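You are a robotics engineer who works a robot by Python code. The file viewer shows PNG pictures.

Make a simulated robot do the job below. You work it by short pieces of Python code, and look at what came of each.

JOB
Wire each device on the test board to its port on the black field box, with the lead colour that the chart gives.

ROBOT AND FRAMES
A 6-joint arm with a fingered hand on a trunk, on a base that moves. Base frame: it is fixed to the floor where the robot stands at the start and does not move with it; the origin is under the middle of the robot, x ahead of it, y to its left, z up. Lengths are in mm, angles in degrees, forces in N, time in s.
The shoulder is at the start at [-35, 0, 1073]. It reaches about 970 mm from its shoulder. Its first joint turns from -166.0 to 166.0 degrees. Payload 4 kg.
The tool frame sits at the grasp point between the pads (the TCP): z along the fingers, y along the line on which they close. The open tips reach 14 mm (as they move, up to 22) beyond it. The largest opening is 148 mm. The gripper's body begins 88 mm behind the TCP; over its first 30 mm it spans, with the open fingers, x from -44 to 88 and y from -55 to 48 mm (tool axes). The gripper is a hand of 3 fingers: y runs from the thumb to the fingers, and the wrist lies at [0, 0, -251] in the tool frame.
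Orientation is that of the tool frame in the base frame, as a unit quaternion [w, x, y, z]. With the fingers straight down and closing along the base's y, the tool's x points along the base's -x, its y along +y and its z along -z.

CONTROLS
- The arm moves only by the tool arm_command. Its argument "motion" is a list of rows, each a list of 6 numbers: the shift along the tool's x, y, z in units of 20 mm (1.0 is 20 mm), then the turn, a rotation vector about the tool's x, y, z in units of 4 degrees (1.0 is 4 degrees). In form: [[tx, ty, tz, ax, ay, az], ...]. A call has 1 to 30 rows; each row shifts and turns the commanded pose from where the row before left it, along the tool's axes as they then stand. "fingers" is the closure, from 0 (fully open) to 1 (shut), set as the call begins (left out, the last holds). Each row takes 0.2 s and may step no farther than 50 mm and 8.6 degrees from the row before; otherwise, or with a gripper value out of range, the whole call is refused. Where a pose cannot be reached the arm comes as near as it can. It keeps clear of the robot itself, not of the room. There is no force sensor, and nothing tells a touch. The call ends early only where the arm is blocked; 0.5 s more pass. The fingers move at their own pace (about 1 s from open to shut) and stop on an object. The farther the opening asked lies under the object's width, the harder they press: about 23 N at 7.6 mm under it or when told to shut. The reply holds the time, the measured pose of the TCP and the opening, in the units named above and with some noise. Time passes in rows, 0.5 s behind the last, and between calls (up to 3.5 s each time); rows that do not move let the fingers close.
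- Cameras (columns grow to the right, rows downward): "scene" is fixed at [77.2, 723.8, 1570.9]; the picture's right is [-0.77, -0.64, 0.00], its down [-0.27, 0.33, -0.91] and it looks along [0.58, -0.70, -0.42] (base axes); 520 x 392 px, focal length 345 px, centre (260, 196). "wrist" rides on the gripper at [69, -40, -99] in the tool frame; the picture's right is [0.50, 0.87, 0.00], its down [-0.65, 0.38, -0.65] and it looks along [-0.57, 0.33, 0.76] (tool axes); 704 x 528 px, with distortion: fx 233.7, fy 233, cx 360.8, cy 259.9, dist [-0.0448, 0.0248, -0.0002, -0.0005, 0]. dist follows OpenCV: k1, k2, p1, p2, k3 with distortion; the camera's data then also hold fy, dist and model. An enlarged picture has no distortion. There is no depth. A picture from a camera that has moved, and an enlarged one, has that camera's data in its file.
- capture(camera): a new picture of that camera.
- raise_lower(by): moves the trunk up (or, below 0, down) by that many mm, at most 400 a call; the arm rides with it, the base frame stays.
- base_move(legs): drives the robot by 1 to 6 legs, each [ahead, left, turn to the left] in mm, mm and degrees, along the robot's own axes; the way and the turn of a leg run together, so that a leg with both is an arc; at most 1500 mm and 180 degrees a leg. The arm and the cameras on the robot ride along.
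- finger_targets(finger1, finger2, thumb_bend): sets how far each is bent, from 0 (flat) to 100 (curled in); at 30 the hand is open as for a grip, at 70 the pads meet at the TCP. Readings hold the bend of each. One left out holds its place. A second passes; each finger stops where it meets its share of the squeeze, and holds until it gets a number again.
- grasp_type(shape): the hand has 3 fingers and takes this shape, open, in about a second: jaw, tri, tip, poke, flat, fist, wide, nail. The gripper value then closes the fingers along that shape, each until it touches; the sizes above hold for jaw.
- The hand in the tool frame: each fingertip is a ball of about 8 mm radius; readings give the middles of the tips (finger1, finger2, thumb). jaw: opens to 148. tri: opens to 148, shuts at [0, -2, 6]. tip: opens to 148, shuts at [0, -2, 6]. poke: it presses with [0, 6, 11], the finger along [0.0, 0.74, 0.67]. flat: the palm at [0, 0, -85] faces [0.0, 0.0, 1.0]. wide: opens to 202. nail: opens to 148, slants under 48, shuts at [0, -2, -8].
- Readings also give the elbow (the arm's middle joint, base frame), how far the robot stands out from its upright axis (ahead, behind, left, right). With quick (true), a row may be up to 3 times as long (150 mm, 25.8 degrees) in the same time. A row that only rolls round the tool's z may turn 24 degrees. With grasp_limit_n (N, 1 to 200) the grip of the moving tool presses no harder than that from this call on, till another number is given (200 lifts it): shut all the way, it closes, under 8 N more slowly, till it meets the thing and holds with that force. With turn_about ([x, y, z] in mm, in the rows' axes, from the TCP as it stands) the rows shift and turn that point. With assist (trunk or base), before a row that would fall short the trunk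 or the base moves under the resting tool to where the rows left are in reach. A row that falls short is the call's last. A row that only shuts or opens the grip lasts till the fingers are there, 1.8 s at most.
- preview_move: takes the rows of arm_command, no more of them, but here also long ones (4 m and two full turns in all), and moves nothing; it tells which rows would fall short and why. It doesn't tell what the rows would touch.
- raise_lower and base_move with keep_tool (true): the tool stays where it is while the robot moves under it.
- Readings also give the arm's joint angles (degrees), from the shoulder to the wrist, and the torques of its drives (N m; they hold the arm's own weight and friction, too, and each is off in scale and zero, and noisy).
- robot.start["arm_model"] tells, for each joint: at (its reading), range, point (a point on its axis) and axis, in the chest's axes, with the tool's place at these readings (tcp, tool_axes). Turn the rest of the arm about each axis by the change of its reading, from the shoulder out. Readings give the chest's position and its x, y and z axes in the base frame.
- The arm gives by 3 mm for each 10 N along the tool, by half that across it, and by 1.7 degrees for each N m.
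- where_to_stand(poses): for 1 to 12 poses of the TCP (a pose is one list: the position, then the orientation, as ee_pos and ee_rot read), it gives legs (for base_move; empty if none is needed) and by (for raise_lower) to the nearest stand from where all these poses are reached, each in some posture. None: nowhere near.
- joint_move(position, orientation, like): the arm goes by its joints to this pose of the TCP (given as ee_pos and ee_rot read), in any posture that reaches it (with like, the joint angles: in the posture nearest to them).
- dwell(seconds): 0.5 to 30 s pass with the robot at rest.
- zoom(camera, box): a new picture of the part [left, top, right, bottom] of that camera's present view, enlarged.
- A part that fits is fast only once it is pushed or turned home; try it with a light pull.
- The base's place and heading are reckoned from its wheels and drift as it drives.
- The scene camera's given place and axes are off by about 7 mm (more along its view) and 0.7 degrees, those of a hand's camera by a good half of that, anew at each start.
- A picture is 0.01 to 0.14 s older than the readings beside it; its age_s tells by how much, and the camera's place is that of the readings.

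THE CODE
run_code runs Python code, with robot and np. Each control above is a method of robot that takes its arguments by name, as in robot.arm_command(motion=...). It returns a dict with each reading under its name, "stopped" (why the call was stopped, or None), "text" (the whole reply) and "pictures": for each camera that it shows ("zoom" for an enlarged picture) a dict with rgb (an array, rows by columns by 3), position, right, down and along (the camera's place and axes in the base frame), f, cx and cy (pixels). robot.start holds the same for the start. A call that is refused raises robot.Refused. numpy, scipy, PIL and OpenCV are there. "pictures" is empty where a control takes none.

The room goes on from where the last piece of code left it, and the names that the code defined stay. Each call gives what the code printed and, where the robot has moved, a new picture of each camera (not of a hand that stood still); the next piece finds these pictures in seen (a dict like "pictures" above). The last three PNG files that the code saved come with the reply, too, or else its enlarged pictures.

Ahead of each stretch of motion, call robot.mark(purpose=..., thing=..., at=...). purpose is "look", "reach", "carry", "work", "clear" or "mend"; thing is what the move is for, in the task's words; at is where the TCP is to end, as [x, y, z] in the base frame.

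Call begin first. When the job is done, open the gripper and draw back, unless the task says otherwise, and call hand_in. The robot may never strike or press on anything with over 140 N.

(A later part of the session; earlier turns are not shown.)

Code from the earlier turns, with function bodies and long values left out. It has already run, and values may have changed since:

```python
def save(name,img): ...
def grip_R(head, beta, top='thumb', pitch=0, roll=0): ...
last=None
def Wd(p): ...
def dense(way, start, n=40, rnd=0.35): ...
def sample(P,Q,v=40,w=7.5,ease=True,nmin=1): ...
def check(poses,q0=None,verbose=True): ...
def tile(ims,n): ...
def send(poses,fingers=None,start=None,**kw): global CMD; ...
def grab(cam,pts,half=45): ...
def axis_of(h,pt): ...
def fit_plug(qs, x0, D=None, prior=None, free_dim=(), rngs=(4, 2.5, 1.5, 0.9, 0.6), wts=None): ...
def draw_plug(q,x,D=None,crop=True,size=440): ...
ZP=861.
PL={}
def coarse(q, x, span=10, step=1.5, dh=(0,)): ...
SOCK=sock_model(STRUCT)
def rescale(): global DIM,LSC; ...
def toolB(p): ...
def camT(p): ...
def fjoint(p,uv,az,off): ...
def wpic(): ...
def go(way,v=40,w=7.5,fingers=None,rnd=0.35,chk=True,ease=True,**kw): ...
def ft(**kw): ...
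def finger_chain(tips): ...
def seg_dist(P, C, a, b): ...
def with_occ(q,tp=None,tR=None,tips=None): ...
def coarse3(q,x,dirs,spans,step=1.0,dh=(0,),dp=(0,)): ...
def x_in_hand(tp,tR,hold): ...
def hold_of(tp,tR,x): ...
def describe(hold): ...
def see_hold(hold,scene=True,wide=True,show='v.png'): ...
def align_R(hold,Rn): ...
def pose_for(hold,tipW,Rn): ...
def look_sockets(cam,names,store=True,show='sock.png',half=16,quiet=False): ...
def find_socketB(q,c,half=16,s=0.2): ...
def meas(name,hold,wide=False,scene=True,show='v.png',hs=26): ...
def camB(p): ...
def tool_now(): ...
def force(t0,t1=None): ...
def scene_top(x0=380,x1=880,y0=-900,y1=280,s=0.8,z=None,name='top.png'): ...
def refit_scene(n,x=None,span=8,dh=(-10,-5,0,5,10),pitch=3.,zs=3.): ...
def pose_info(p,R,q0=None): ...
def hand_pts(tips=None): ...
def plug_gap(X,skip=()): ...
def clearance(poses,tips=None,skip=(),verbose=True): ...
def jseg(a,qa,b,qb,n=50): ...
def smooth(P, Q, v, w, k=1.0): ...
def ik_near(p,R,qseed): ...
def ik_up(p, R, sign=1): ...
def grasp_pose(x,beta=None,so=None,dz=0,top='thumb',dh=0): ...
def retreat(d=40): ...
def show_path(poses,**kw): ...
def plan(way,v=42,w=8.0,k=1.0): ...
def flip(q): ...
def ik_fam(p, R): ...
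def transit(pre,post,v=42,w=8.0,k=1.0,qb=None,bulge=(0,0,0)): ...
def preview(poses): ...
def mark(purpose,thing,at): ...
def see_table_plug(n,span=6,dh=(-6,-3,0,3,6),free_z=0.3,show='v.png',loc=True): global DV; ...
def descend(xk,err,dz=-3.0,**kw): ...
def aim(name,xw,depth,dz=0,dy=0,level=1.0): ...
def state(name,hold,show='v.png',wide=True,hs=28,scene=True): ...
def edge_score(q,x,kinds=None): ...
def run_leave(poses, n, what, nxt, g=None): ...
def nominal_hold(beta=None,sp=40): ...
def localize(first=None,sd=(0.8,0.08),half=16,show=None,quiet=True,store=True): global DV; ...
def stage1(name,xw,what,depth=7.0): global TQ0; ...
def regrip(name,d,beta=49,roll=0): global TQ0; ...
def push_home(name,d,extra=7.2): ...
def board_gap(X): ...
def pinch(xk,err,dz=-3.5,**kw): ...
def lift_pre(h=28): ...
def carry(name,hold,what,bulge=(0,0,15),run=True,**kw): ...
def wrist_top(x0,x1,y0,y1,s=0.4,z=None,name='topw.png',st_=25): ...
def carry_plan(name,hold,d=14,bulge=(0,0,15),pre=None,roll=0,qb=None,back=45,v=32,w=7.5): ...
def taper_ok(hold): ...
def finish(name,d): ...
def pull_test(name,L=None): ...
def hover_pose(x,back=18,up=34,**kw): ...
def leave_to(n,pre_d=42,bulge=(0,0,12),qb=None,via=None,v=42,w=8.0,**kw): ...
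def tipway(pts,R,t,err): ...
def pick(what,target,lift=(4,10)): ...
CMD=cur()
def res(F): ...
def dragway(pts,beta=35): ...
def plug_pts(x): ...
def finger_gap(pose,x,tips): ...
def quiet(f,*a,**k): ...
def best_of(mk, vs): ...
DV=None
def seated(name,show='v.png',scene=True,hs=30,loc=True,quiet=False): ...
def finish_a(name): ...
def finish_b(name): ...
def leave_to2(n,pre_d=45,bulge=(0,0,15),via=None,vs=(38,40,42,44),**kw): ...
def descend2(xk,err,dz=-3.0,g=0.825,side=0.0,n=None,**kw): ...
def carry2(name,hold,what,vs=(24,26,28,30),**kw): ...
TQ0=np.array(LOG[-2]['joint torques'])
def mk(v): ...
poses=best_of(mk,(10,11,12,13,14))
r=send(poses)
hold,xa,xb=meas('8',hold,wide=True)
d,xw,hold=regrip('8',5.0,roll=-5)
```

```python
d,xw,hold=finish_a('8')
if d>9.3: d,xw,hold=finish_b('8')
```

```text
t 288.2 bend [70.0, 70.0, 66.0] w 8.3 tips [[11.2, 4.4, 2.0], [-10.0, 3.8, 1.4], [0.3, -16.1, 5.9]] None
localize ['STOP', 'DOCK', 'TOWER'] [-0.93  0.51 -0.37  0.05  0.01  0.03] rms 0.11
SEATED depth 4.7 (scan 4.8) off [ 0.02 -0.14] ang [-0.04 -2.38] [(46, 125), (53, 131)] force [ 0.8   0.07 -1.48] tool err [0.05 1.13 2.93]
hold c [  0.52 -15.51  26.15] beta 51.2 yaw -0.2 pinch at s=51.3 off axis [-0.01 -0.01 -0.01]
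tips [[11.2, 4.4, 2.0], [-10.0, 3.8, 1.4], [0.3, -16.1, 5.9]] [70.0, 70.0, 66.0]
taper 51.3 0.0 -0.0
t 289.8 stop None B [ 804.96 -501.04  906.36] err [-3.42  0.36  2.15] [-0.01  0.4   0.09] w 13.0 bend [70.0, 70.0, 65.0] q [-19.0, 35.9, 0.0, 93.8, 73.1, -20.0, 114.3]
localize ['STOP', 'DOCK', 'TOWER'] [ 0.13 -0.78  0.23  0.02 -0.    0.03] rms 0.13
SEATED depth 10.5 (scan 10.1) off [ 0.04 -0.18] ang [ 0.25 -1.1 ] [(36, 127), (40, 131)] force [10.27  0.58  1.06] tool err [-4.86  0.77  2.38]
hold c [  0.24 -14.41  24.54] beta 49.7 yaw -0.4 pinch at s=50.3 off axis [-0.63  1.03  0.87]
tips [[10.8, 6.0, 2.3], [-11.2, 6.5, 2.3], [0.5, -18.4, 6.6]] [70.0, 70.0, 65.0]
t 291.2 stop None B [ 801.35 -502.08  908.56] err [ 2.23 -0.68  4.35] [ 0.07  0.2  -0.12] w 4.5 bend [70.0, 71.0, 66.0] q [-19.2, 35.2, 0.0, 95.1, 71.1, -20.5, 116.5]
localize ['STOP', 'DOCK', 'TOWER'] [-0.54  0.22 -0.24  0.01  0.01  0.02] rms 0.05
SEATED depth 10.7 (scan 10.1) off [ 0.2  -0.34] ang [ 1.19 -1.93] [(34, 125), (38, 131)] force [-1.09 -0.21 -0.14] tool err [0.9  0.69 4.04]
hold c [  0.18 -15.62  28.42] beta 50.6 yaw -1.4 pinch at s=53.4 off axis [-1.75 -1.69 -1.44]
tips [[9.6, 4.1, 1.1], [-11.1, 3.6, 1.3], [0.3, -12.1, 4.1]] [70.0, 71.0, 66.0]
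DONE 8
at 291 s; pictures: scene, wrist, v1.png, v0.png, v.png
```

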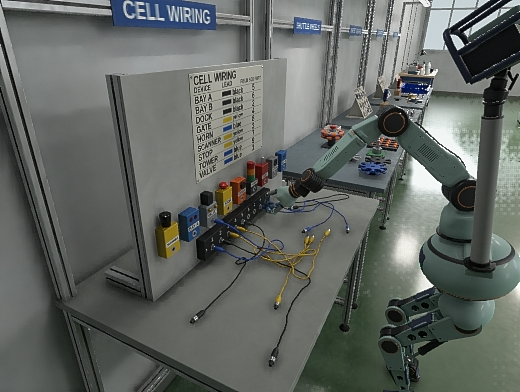

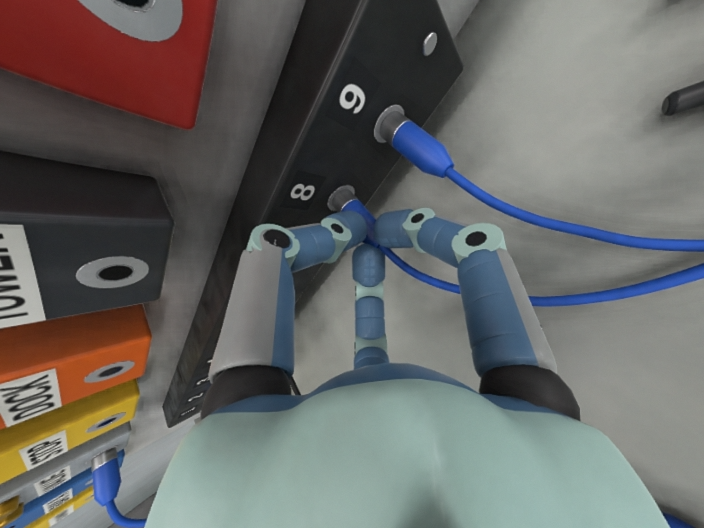

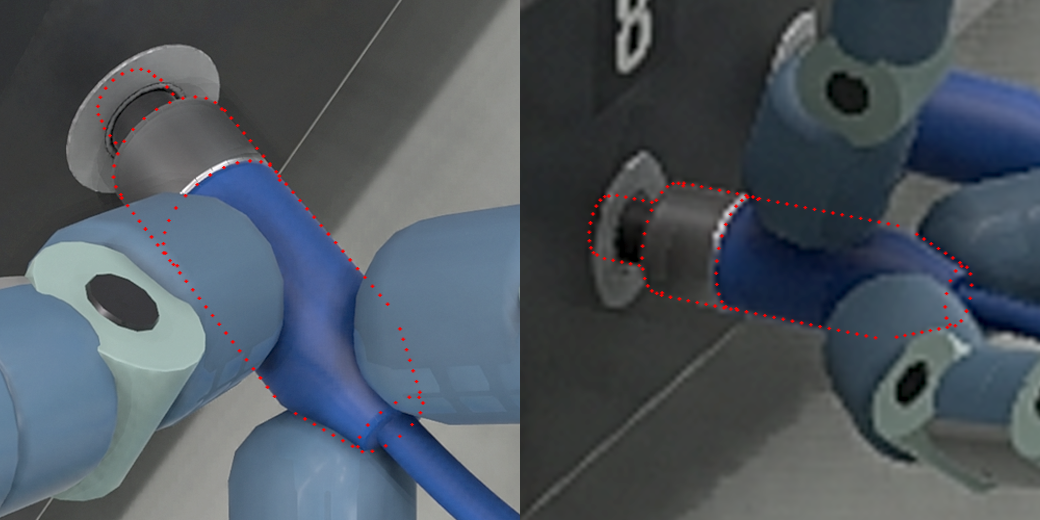

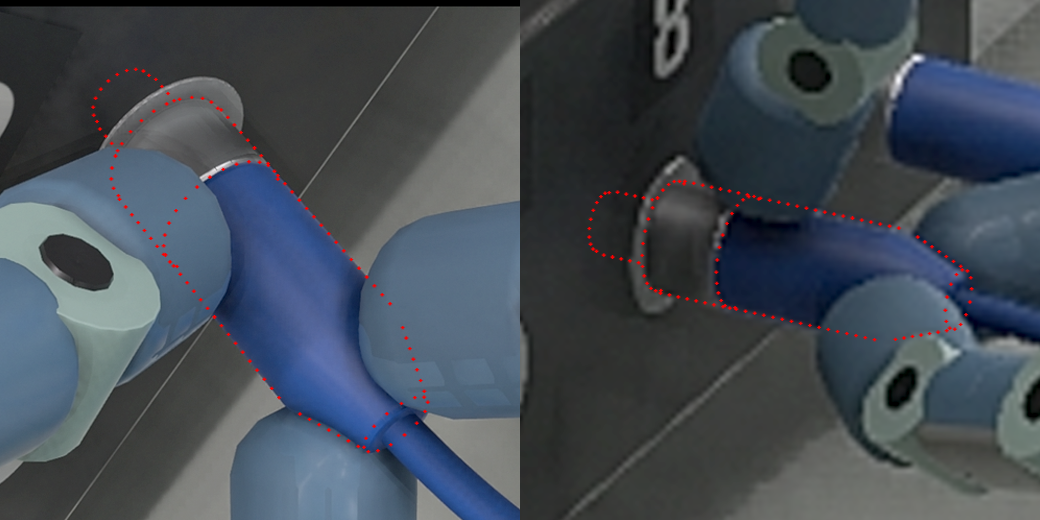

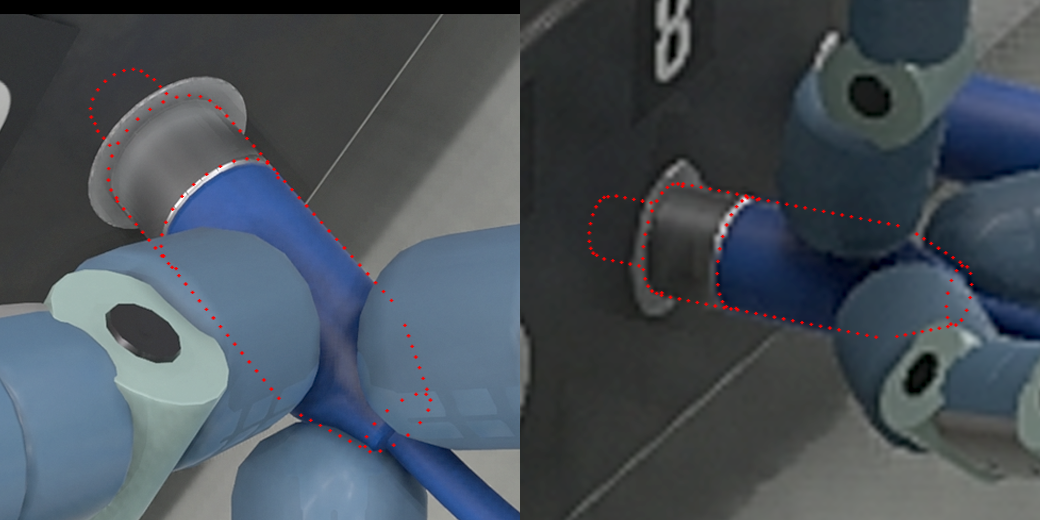

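```python
qs,im=scene_top(380,880,-1000,-150,s=0.55)
```

```text
at 291 s; pictures: top.png
```

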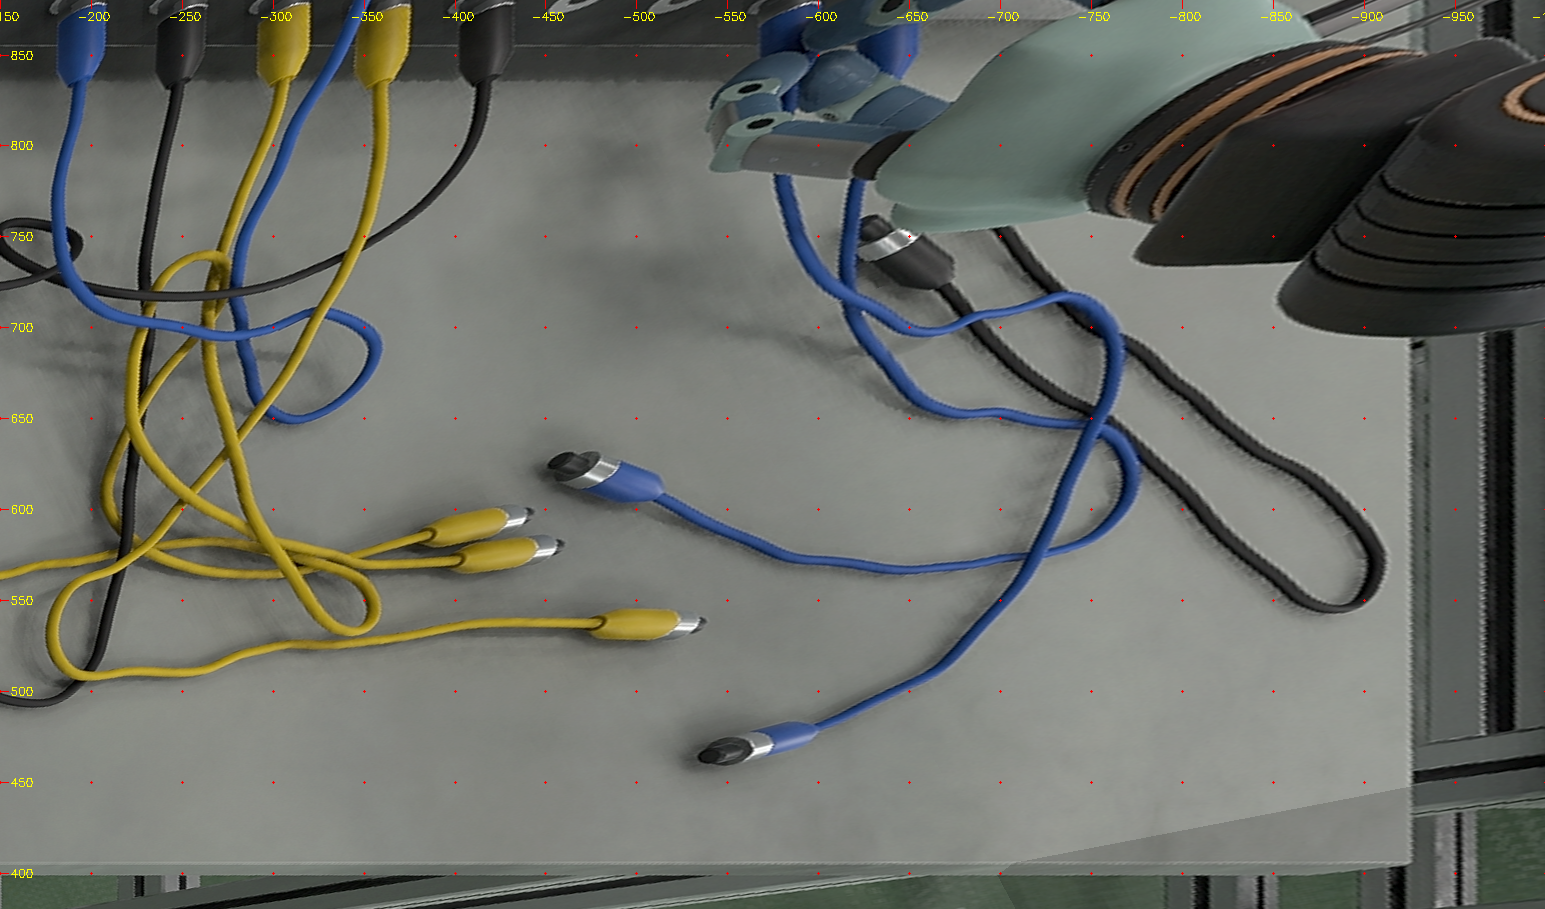

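```python
quiet(refit_scene,'Y2a',span=3);quiet(refit_scene,'Y2b',span=3);print(PL['Y2a'],PL['Y2b'])
Rs=grip_R(-78,35);t1=np.array([15.7,9.1,6.0]);e=np.array([0,0.5,2.0])
hv=(np.array([574,-385,ZP+30])-Rs@t1-e,Rs)
def mk(v): return [CMD]+transit([retreat(45)],[(hv[0]+[0,3,18],Rs),hv],bulge=(0,0,25),v=v,w=min(8.2,v/42*8))
poses=best_of(mk,(40,42,44));show_path(poses,skip=('8',));preview(poses)
```

```text
[ 592.52 -417.55  855.17  -78.06    0.03] [ 576.25 -433.66  855.17  -82.37    0.02]
ok True min j5 2.5 step 7.6 v 40 n 14
ik ok True n 14 end [-43.  45.   0.  74. 143. -78. 137.] min [-43.  27.   0.  74.  69. -78. 116.] max [-19.  45.   0. 104. 143. -20. 137.] maxstep 7.6
clearance {'board': (18.9, 'tip', 0), 'table': (30.9, 'tip', 13), 'plugs': (11.6, 'j3', 0)}
[[ 799. -501.  904.  -19.   35.   96.   69.  -21.  119.]
 [ 756. -492.  941.  -23.   28.  103.   76.  -26.  119.]
 [ 718. -468.  950.  -31.   27.  103.   91.  -37.  122.]
 [ 684. -445.  951.  -37.   29.  100.  105.  -49.  126.]
 [ 652. -424.  943.  -41.   33.   93.  118.  -59.  129.]
 [ 622. -404.  930.  -43.   37.   84.  130.  -69.  133.]
 [ 594. -386.  909.  -43.   43.   75.  142.  -78.  136.]]
every row is in reach
fingertips at the last pose, as now bent (base frame): [[647.0, -243.0, 895.0], [666.0, -236.0, 896.0], [663.0, -253.0, 903.0]]
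at 291 s; pictures: scene, wrist, 1930_zoom.png, 1932_zoom.png
```

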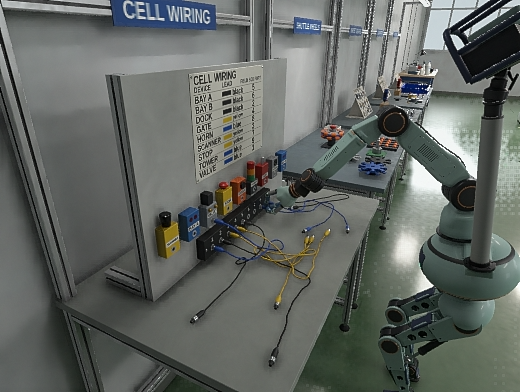

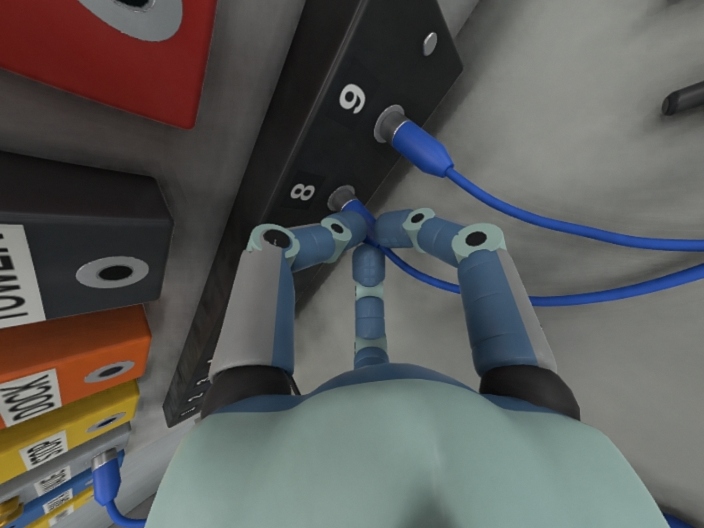

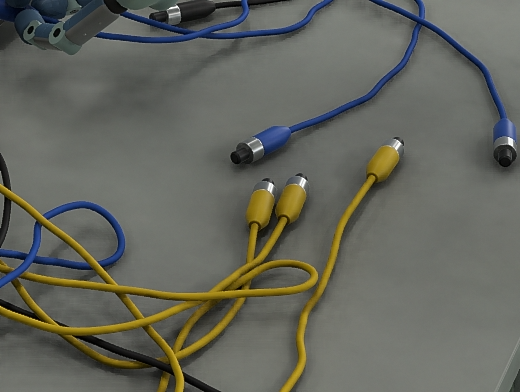

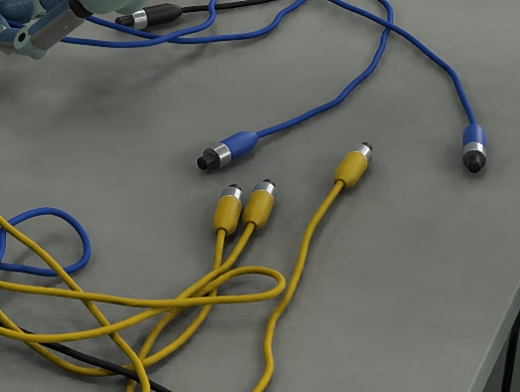

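```python
mark('reach','second yellow lead, part its two plugs',hv[0])
r=send(poses,fingers=0.85);print(r['fingertips'])
xa_,err=see_table_plug('Y2a',span=3,dh=(-3,0,3));xb_,_=see_table_plug('Y2b',span=3,dh=(-3,0,3),show=None)
qs,im=wrist_top(500,700,-480,-260,s=0.22,z=ZP-2)
tp,tR=tool_now();print([(tp+tR@np.array(t)).round(1) for t in r['fingertips']])
```

```text
t 294.5 stop None B [ 591.04 -388.62  893.96] err [ 0.84 -2.46  0.65] [ 0.02 -0.21 -0.25] w 20.5 bend [64.0, 64.0, 65.0] q [-42.8, 44.7, 0.0, 73.7, 143.1, -78.2, 137.0]
[[16.6, 9.8, 5.7], [-17.0, 10.0, 6.4], [0.0, -18.5, 6.7]]
Y2a [ 593.08 -417.87  855.04  -78.37   -0.07] [(89, 129)] moved [ 0.56 -0.32 -0.13 -0.31 -0.09] tool err [ 1.25 -1.21  2.  ]
Y2b [ 576.86 -433.79  855.68  -82.47   -0.06] [(120, 129)] moved [ 0.62 -0.14  0.5  -0.1  -0.07] tool err [ 1.25 -1.21  2.  ]
[array([ 574.3, -386.1,  884.9]), array([ 607.2, -379.5,  884.4]), array([ 595.3, -406. ,  900.4])]
at 294 s; pictures: scene, wrist, v.png, topw.png
```

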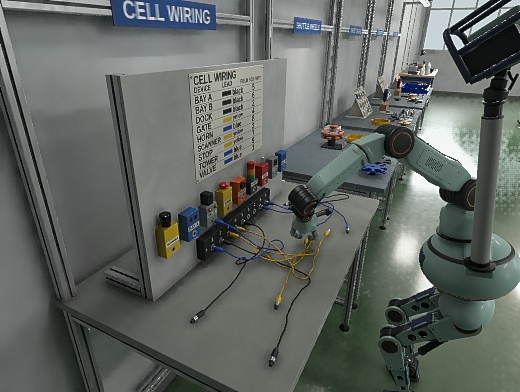

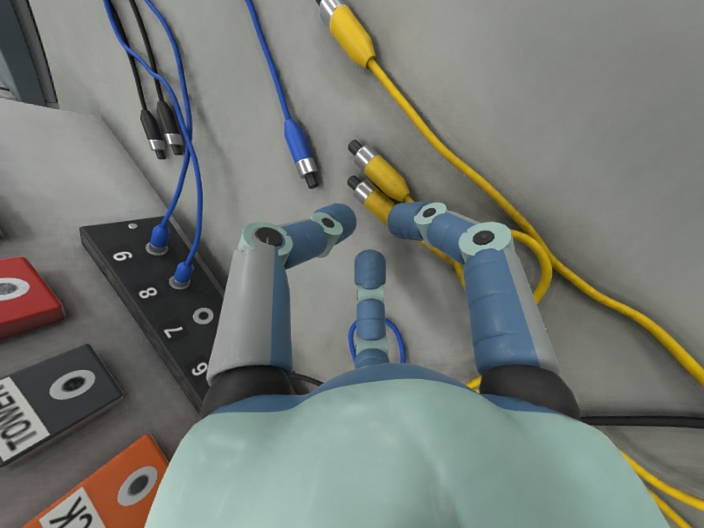

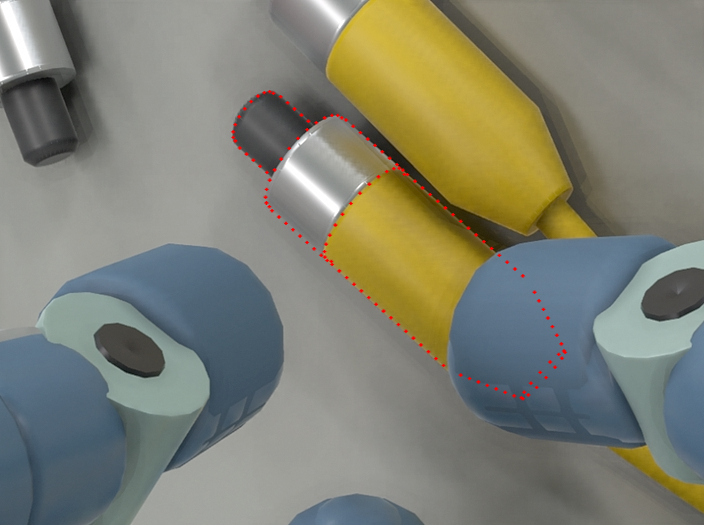

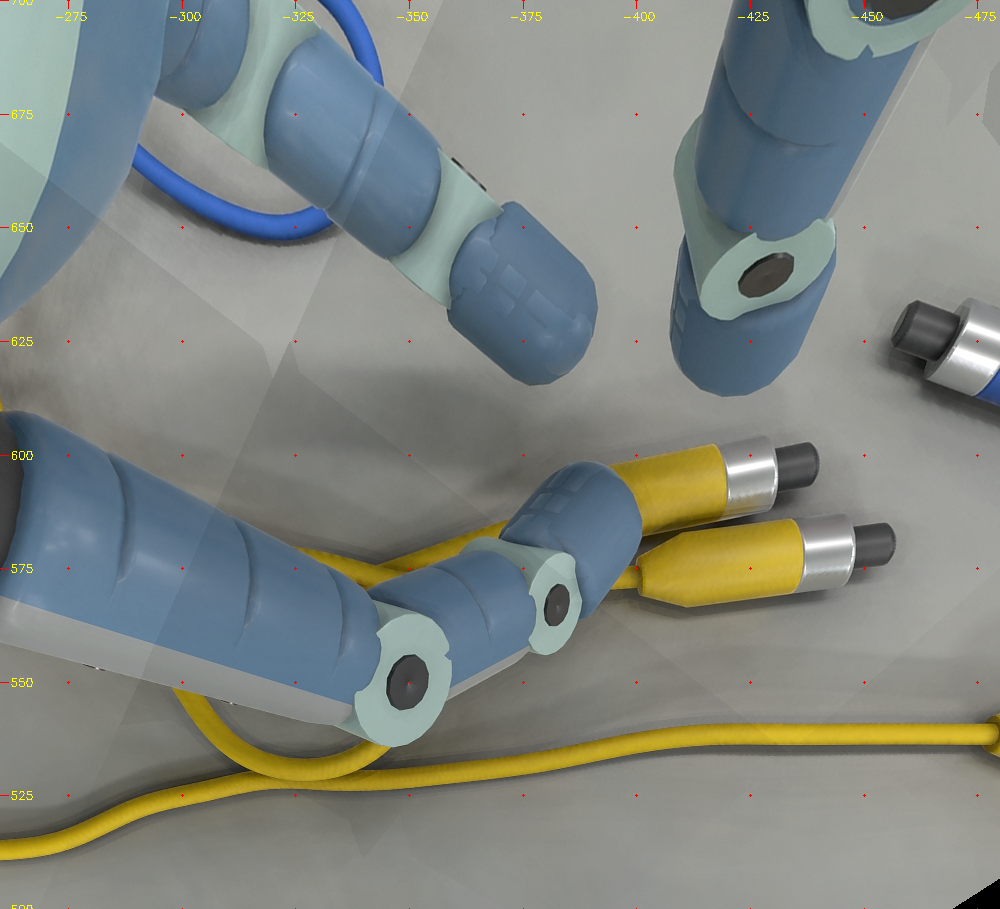

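```python
PL['Y2a']=xa_;PL['Y2b']=xb_
t1=np.array([16.6,9.6,5.9]);e=np.array([0.6,-0.6,2.2])
way=tipway([(575.5,-387,17),(577.5,-387.5,9.5),(584,-387.5,4.5),(594,-386.5,3.8),(617,-382,3)],Rs,t1,e)
p1=plan(way,v=9,w=4,k=0.25)
hv=hover_pose(PL['Y2b'],back=12,up=26,beta=41);hv=(hv[0]-e,hv[1])
P,Q=dense([(way[-1][0]+[-4,0,21],Rs),hv],way[-1],rnd=0);P,Q=smooth(P,Q,18,5,0.5);p2=sample(P,Q,v=18,w=5)
poses=p1+[p1[-1]]+p2
print(np.array([p+R@t1+e-[0,0,ZP] for p,R in [CMD]+poses]).round(1));ok,Qs=check(poses);assert ok
r=send(poses)
xk,err=see_table_plug('Y2b')
qs,im=wrist_top(500,700,-480,-260,s=0.22,z=ZP-2)
im=refit_scene('Y2a',x=xa_+[42,6,0,15,0],span=12,dh=(-20,-15,-10,-5,0,5,10,15,20));save('v0.png',im)
```

```text
[[ 573.6 -385.8   30. ]
 [ 574.3 -386.2   25.6]
 [ 575.6 -387.    16.8]
 [ 578.7 -387.5    8.6]
 [ 586.3 -387.3    4.3]
 [ 595.1 -386.3    3.8]
 [ 603.9 -384.6    3.5]
 [ 612.6 -382.9    3.2]
 [ 617.  -382.     3. ]
 [ 617.  -382.     3. ]
 [ 615.5 -382.    10.8]
 [ 607.9 -384.    23.7]
 [ 593.1 -389.5   25.3]
 [ 578.3 -395.1   26.3]
 [ 563.5 -400.7   27.2]
 [ 556.1 -403.5   27.7]]
ik ok True n 15 end [-44.  46.   0.  75. 141. -83. 143.] min [-44.  45.   0.  62. 141. -83. 133.] max [-40.  52.   0.  75. 143. -76. 143.] maxstep 3.3
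t 297.8 stop None B [ 574.09 -404.53  894.06] err [ 1.68 -0.49  2.64] [ 0.22 -0.06 -0.1 ] w 20.5 bend [64.0, 64.0, 65.0] q [-43.5, 45.7, 0.0, 74.9, 141.5, -82.9, 142.5]
Y2b [ 574.97 -434.41  855.38  -88.49   -0.11] [(93, 129)] moved [-1.89 -0.62 -0.3  -6.02 -0.05] tool err [0.76 0.43 3.47]
Y2a [ 641.01 -402.66  855.17  -50.6    -0.  ] [(97, 121)]
at 298 s; pictures: scene, wrist, v.png, topw.png, v0.png
```

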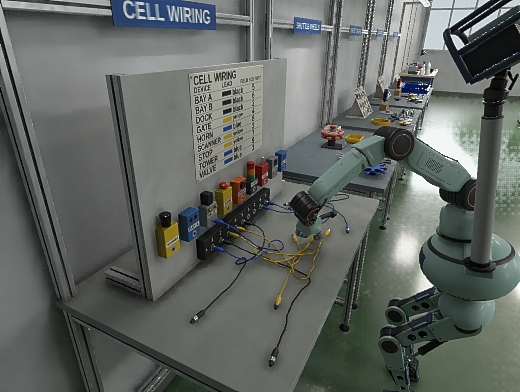

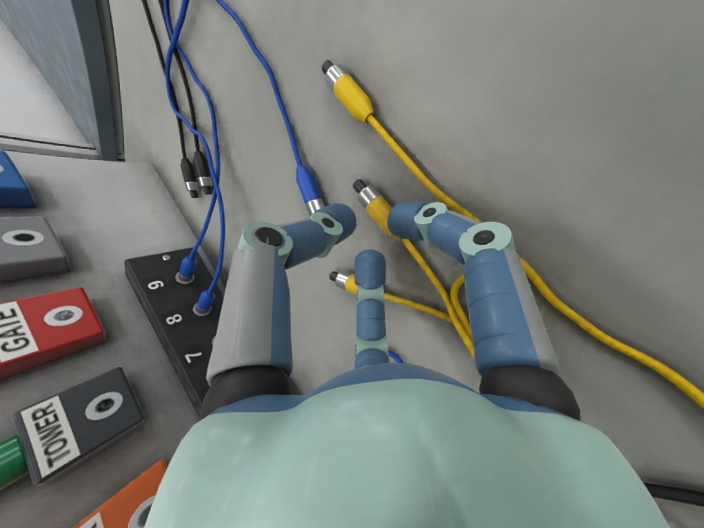

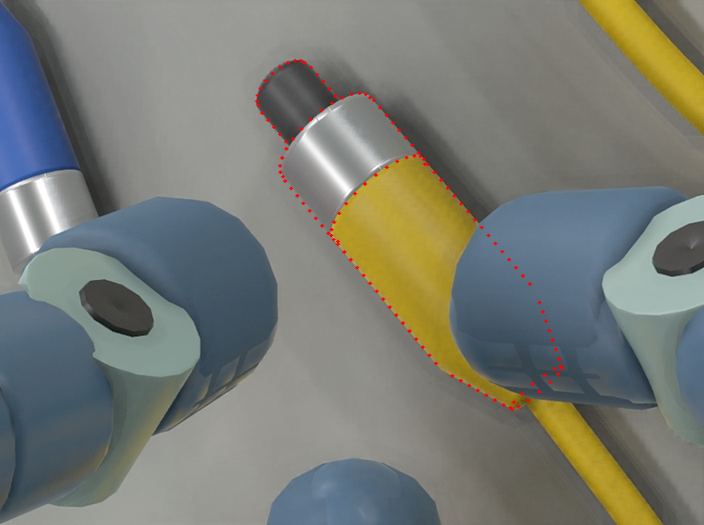

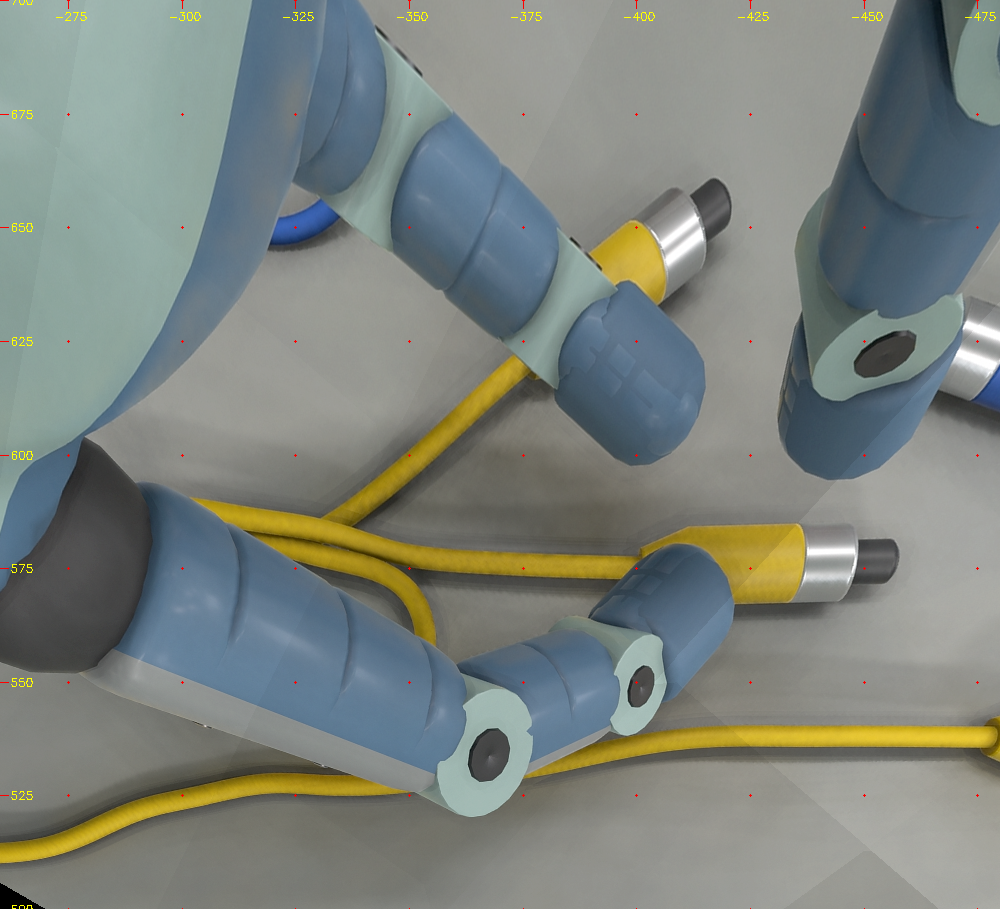

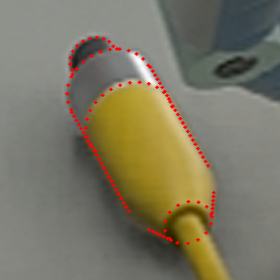

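```python
for b in(36,39,42,49):
    R=grip_R(0,b);p=SOCK['STOP']+[(8-41 if b<49 else 17-51),0,0]-R@np.array([0,3,4]);print(b,ik_fam(p,R),clearance([(p,R)],tips=[[13,3,4],[-13,3,4],[0,-21,6]],verbose=False))
    Rr=grip_R(0,b,roll=12);p=SOCK['STOP']+[(8-41 if b<49 else 17-51),0,0]-Rr@np.array([0,3,4]);print('  roll',ik_fam(p,Rr),clearance([(p,Rr)],tips=[[13,3,4],[-13,3,4],[0,-21,6]],verbose=False))
print(finger_gap(grasp_pose(xk,beta=41),PL['Y2a'],[[18,10,6],[-18,10,6],[0,-21,6]]))
```

```text
36 (array([-38.36,  55.2 ,   0.  ,  32.21, 148.59, -57.91,  46.6 ]), True) {'board': (0.4, 'tip', 0), 'table': (145.8, 'tip', 0), 'plugs': (49.1, 'j2', 0)}
  roll (array([-35.31,  47.04,   0.  ,  48.53, 156.08, -42.02,  49.62]), True) {'board': (0.4, 'tip', 0), 'table': (143.0, 'tip', 0), 'plugs': (55.5, 'j3', 0)}
39 (array([-38.85,  52.09,   0.  ,  39.83, 143.79, -52.46,  51.73]), True) {'board': (1.1, 'tip', 0), 'table': (145.9, 'tip', 0), 'plugs': (48.9, 'j2', 0)}
  roll (array([-35.9 ,  45.46,   0.  ,  53.02, 150.25, -37.85,  55.33]), True) {'board': (1.1, 'tip', 0), 'table': (143.0, 'tip', 0), 'plugs': (55.3, 'j3', 0)}
42 (array([-39.32,  49.94,   0.  ,  45.61, 138.46, -48.19,  57.19]), True) {'board': (1.8, 'tip', 0), 'table': (145.9, 'tip', 0), 'plugs': (48.8, 'j2', 0)}
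  roll (array([-36.49,  44.26,   0.  ,  56.87, 143.33, -34.39,  62.14]), True) {'board': (1.8, 'tip', 0), 'table': (143.1, 'tip', 0), 'plugs': (55.0, 'j3', 0)}
49 (array([-40.38,  46.67,   0.  ,  55.96, 123.47, -41.28,  72.22]), True) {'board': (4.8, 'tip', 0), 'table': (146.0, 'tip', 0), 'plugs': (49.0, 'j2', 0)}
  roll (array([-37.86,  42.42,   0.  ,  64.41, 122.71, -29.28,  82.65]), True) {'board': (4.8, 'tip', 0), 'table': (142.0, 'j3', 0), 'plugs': (53.8, 'j2', 0)}
[np.float64(60.7), np.float64(3.8)]
at 298 s; pictures: none, as the robot has not moved
```

```python
ok=descend2(xk,np.array([0.5,0.2,2.6]),n='Y2b',beta=43,dz=-3.3)
if ok: hold,xw=pick('second yellow lead, first plug','STOP')
```

```text
t 299.3 stop None B [ 574.82 -416.47  864.66] err [ 0.82 -0.18  3.29] [0.09 0.28 0.2 ] w 24.6 bend [64.0, 64.0, 64.0] q [-41.8, 50.3, 0.0, 71.5, 142.7, -85.1, 146.0]
[[18.5, 8.9, 5.0], [-18.0, 9.5, 6.0], [0.0, -21.5, 5.9]] [array([ 556.4, -413.6,  857. ]), array([ 592.9, -412.8,  855.9])] [0.97 0.17 5.37]
Y2b [ 575.76 -434.48  856.34  -88.6     0.33] [(99, 129)] moved [ 0.79 -0.07  0.97 -0.11  0.44] tool err [0.97 0.17 5.37]
hold c [-0.28 -6.34 20.13] beta 42.7 yaw 0.2 pinch at s=41.3 off axis [ 0.62 -0.15 -0.16]
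t 300.2 bend [68.0, 68.0, 64.0] w 13.2 tips [[11.1, 4.8, 4.7], [-12.5, 4.9, 5.3], [0.0, -21.5, 5.9]] None
t 301.1 stop None B [ 576.05 -417.36  872.96] err [ 2.06 -1.07  1.59] [0.23 0.22 0.08] w 13.6 bend [68.0, 68.0, 64.0] q [-41.8, 49.5, 0.0, 71.8, 142.8, -85.5, 145.6]
t 302.2 bend [70.0, 69.0, 62.0] w 9.6 tips [[10.5, 1.0, 3.4], [-11.0, 2.4, 3.1], [0.0, -21.5, 5.9]] None
plug [ 574.42 -436.37  868.68  -86.77   -1.13] [(54, 127)]
hold c [  0.88 -11.72  17.25] beta 44.0 yaw -1.6 pinch at s=39.3 off axis [-1.66 -0.49 -0.57]
at 302 s; pictures: scene, wrist, v.png
```

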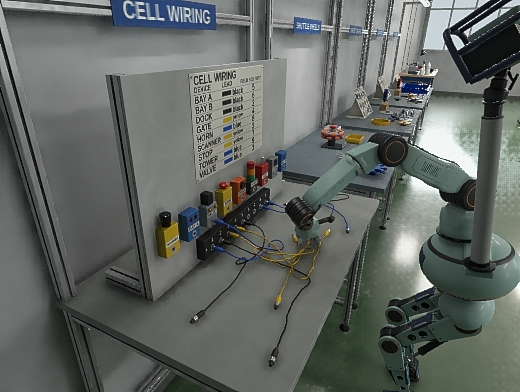

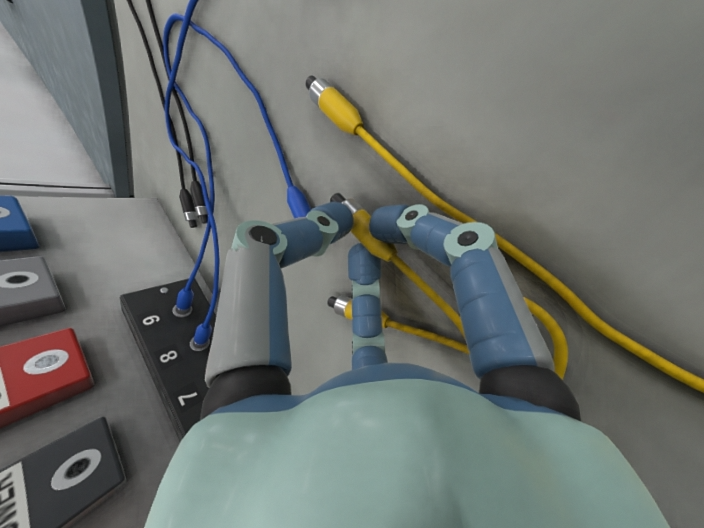

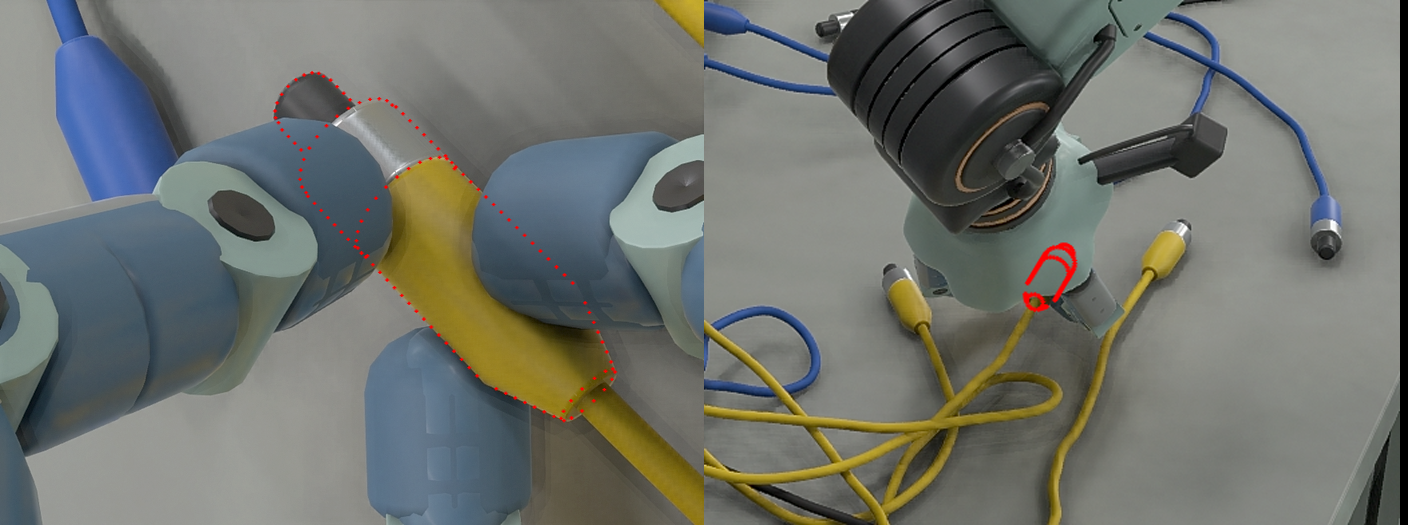

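```python
tp,tR=tool_now()
q=with_occ(camB(grab('wrist',[xw[:3]-8*axis_of(*xw[3:])],half=26)[0]),tp,tR)
los=xw[:3]-q['position'];los/=np.linalg.norm(los);ims=[]
for dd in(-2,0,3,6):
  for dp in(0,5):
    x,c,ql=fit_plug([q],xw+np.r_[dd*los,0,dp],rngs=(1.2,1,0.7,0.5,0.4));h=hold_of(tp,tR,x);print(dd,dp,x,ql,np.round(taper_ok(h),1))
save('v.png',draw_plug(q,x,crop=False))
```

```text
-2 0 [ 574.27 -436.05  868.89  -87.12    0.1 ] [(62, 127)] [39.   1.  -1.7]
-2 5 [ 574.26 -436.07  868.89  -87.11    0.06] [(61, 127)] [39.   0.9 -1.7]
0 0 [ 574.54 -436.48  868.46  -86.79   -1.11] [(63, 127)] [39.5  1.  -1.5]
0 5 [ 574.28 -436.07  868.88  -87.13    0.1 ] [(61, 127)] [39.   1.  -1.7]
3 0 [ 574.51 -436.46  868.5   -86.76   -1.2 ] [(62, 127)] [39.4  0.9 -1.6]
3 5 [ 574.22 -436.04  869.    -86.99   -0.21] [(66, 127)] [39.   0.7 -1.8]
6 0 [ 574.56 -436.52  868.42  -86.81   -1.12] [(63, 127)] [39.5  1.  -1.5]
6 5 [ 574.55 -436.5   868.45  -86.77   -1.17] [(63, 127)] [39.5  1.  -1.5]
at 302 s; pictures: v.png
```

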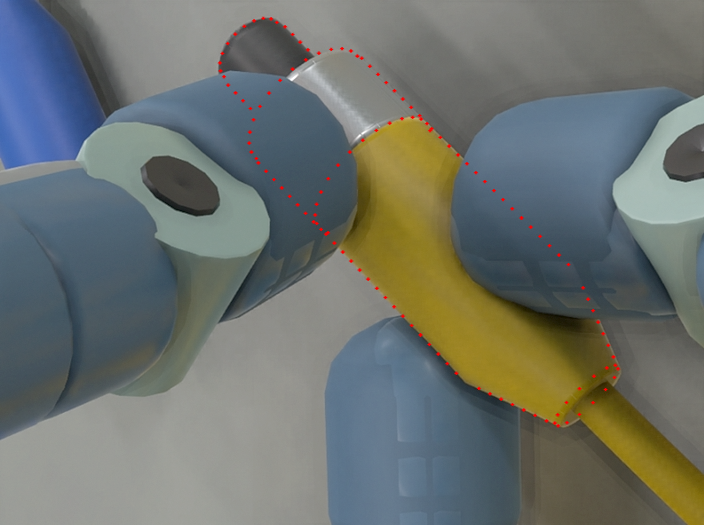

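```python
T=np.array(last['fingertips'])[:2]@tR.T+tp
def dist2(x):
    a=axis_of(x[3],x[4]);v=T-x[:3];return np.linalg.norm(v-(v@a)[:,None]*a,axis=1)
print(dist2(xw));out=[]
for dd in(2,5):
  for dp in(-10,-5,6,12):
    x0=xw+np.r_[dd*los,0,dp]
    x0=coarse3(q,x0,(axis_of(*x0[3:]),np.cross(axis_of(*x0[3:]),los)),(2.5,2),step=0.5,dh=(-6,-3,0,3,6))
    x,c,ql=fit_plug([q],x0,prior=lambda x:(dist2(x)-12.8)*0.7,rngs=(1.2,0.8,0.5));h=hold_of(tp,tR,x);print(dd,dp,x,ql,np.round(taper_ok(h),1),dist2(x));out.append((ql[0][0],x))
out.sort(key=lambda o:-o[0]);save('v.png',draw_plug(q,out[0][1],crop=False))
```

```text
[ 9.17 12.43]
2 -10 [ 575.87 -437.6   865.52  -88.54    4.81] [(38, 129)] [40.2  6.   0.4] [12.79 11.83]
2 -5 [ 576.15 -438.22  865.06  -87.83    3.06] [(43, 129)] [41.   5.9  0.4] [12.74 11.76]
2 6 [ 575.84 -437.52  865.66  -88.81    4.64] [(38, 129)] [40.2  5.8  0.4] [12.74 11.67]
2 12 [ 575.56 -437.    866.09  -89.3     6.19] [(39, 129)] [39.5  5.8  0.3] [12.66 11.79]
5 -10 [ 576.74 -438.75  863.89  -86.33    0.18] [(42, 127)] [41.8  6.   0.4] [12.82 11.81]
5 -5 [ 576.18 -438.26  865.09  -87.89    2.78] [(48, 129)] [41.1  5.7  0.4] [12.73 11.66]
5 6 [ 575.85 -437.55  865.57  -88.66    4.87] [(42, 129)] [40.2  6.   0.4] [12.79 11.79]
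5 12 [ 575.81 -437.46  865.72  -88.88    4.77] [(41, 129)] [40.1  5.8  0.4] [12.73 11.66]
at 302 s; pictures: v.png
```

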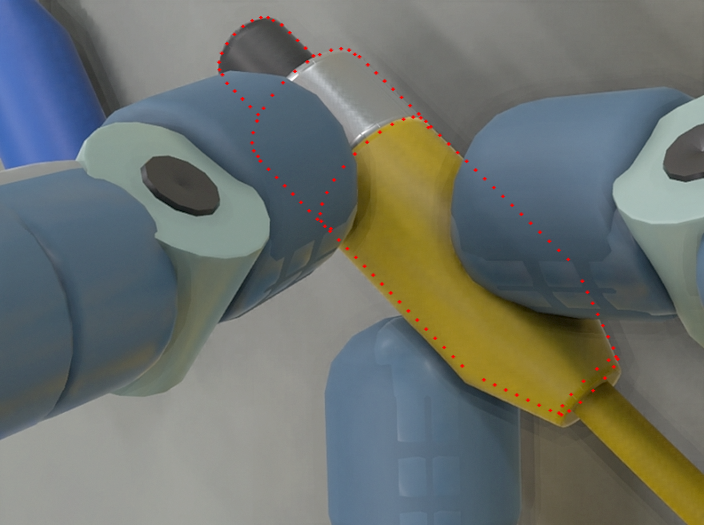

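```python
hold=hold_of(tp,tR,xw+np.r_[2*los,0,0]);describe(hold)
def part(name,hold,what,k,vs=(22,24,26),**kw):
    global REST
    poses=best_of(lambda v:carry(name,hold,'',v=v,w=min(8,v/26*7.5),run=False,**kw),vs);show_path(poses)
    mark('carry',what,poses[-1][0]);REST=poses[k:]
    r=send(poses[:k]);print(r['fingertips'])
    return see2(hold)
def see2(hold):
    global DV
    DV=None
    tp,tR=tool_now();x=x_in_hand(tp,tR,hold);a=axis_of(x[3],x[4])
    q=with_occ(camB(grab('wrist',[x[:3]-4*a],half=32)[0]),tp,tR);qs=with_occ(camB(grab('scene',[x[:3]],half=36)[0]),tp,tR)
    up=np.cross(a,np.cross([0,0,1],a));up/=np.linalg.norm(up)
    x=coarse3(q,x,(a,up),(6,4),dh=(-4,0,4),dp=(-12,-6,0,6,12))
    xa,_,ql=fit_plug([q],x,rngs=(2,1.5,1,0.7,0.5));print('wrist',xa,ql);describe(hold_of(tp,tR,xa))
    xb,_,ql=fit_plug([q,qs],xa,rngs=(2,1.5,1,0.7,0.5));print('both',xb,ql);h=hold_of(tp,tR,xb);describe(h)
    save('v.png',tile([draw_plug(q,xb,size=560),draw_plug(qs,xb,size=560)],2));return h,xb
hold2,xw=part('STOP',hold,'second yellow lead, first plug',7,bulge=(0,-25,28),roll=6)
```

```text
hold c [ -0.02 -11.25  18.98] beta 44.0 yaw -1.6 pinch at s=40.2 off axis [-0.79 -1.59 -1.68]
ok True min j5 2.5 step 5.7 v 22 n 19
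ik ok True n 19 end [-40.  43.   0.  60. 132. -39.  71.] min [-43.  33.   0.  60. 126. -86.  71.] max [-40.  50.   0.  79. 143. -38. 146.] maxstep 5.7
clearance {'board': (23.7, 'tip', 18), 'table': (12.8, 'tip', 0), 'plugs': (59.2, 'j3', 18)}
[[ 574. -416.  876.  -42.   49.   72.  143.  -86.  146.]
 [ 580. -413.  903.  -42.   46.   73.  142.  -86.  143.]
 [ 603. -400.  933.  -43.   41.   76.  140.  -79.  134.]
 [ 627. -383.  957.  -43.   37.   78.  137.  -72.  125.]
 [ 651. -362.  977.  -43.   34.   79.  134.  -65.  116.]
 [ 674. -337.  992.  -43.   33.   79.  132.  -57.  107.]
 [ 698. -307. 1001.  -43.   34.   77.  129.  -50.   98.]
 [ 721. -275. 1006.  -43.   35.   75.  127.  -43.   89.]
 [ 753. -247. 1009.  -42.   39.   69.  127.  -38.   79.]
 [ 786. -246. 1009.  -40.   43.   60.  132.  -39.   71.]]
t 304.1 stop None B [ 629.48 -382.    958.76] err [2.63 1.03 1.42] [-0.05 -0.17  0.13] w 9.6 bend [70.0, 69.0, 62.0] q [-42.9, 36.6, 0.0, 77.4, 137.1, -71.8, 124.5]
[[10.5, 1.0, 3.4], [-11.0, 2.4, 3.1], [0.1, -20.8, 4.9]]
wrist [ 636.84 -398.91  953.33  -60.71   -6.38] [(64, 129)]
hold c [  0.78 -12.07  16.79] beta 40.7 yaw -1.1 pinch at s=39.2 off axis [-1.42 -0.83 -1.  ]
both [ 636.59 -398.92  953.71  -60.62   -6.53] [(66, 129), (25, 113)]
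hold c [  0.98 -12.2   16.41] beta 40.8 yaw -1.2 pinch at s=39.1 off axis [-1.65 -0.54 -0.68]
at 304 s; pictures: scene, wrist, v.png
```

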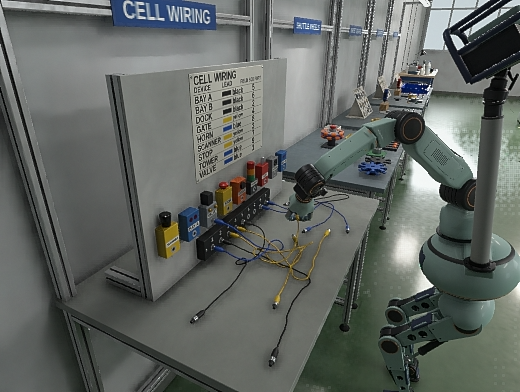

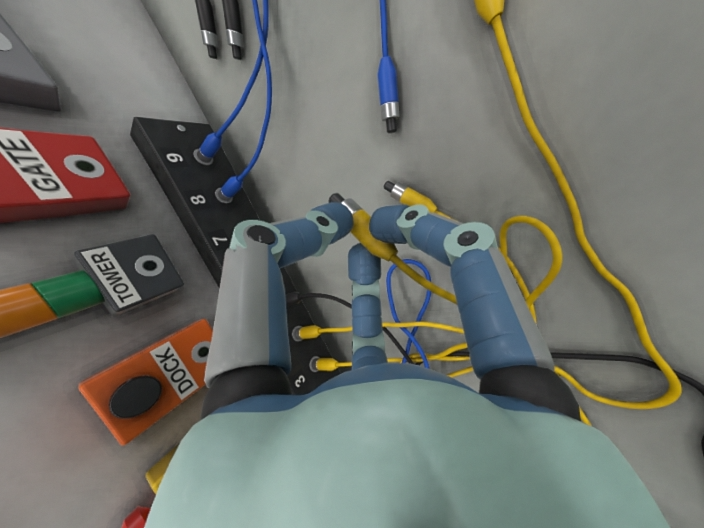

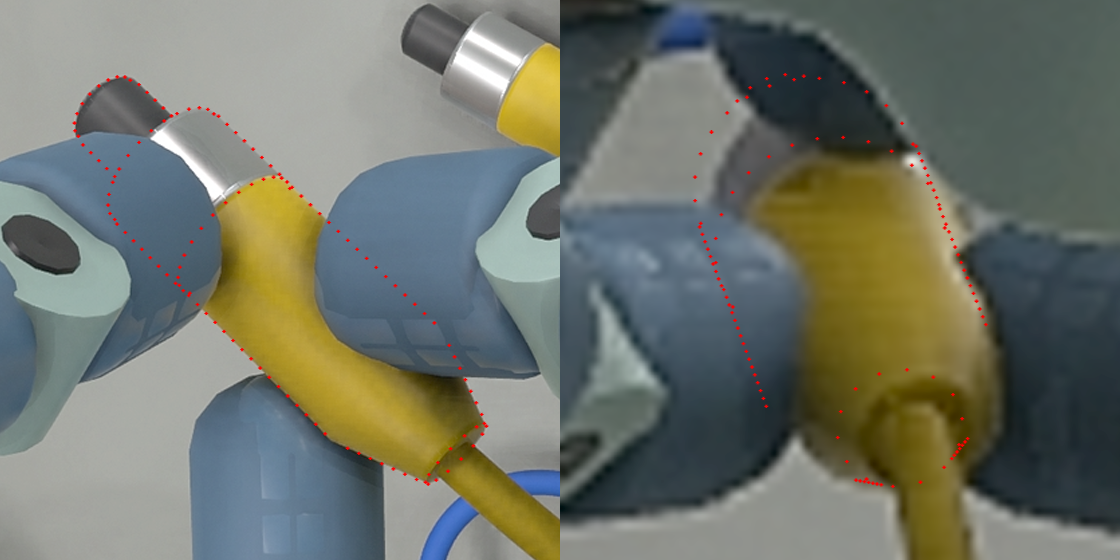

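```python
r=send(REST);print(r['fingertips'])
localize('STOP');hold,xa,xb=meas('STOP',hold2,wide=True);print(tool_now()[0]-CMD[0])
```

```text
t 307.0 stop None B [ 786.77 -246.96 1010.16] err [ 1.04 -1.12  1.3 ] [ 0.13 -0.16 -0.04] w 9.6 bend [70.0, 69.0, 62.0] q [-39.7, 43.1, 0.0, 60.0, 132.2, -39.1, 70.9]
[[10.5, 1.0, 3.4], [-12.3, 2.2, 3.7], [0.1, -20.8, 4.9]]
localize ['STOP'] [-0.37 -0.   -0.34 -0.    0.01  0.  ] rms 0.02
wrist: tip [-14.63  -1.8    4.26] ang [-0.15  3.38] [(65, 129)]
both: tip [-14.48  -1.51   3.94] ang [0.49 2.6 ] [(62, 127), (57, 131)]
hold c [  0.76 -12.21  16.66] beta 40.8 yaw -1.8 pinch at s=39.0 off axis [-2.24 -0.53 -0.72]
[ 0.34 -0.27  2.77]
at 307 s; pictures: scene, wrist, v.png
```

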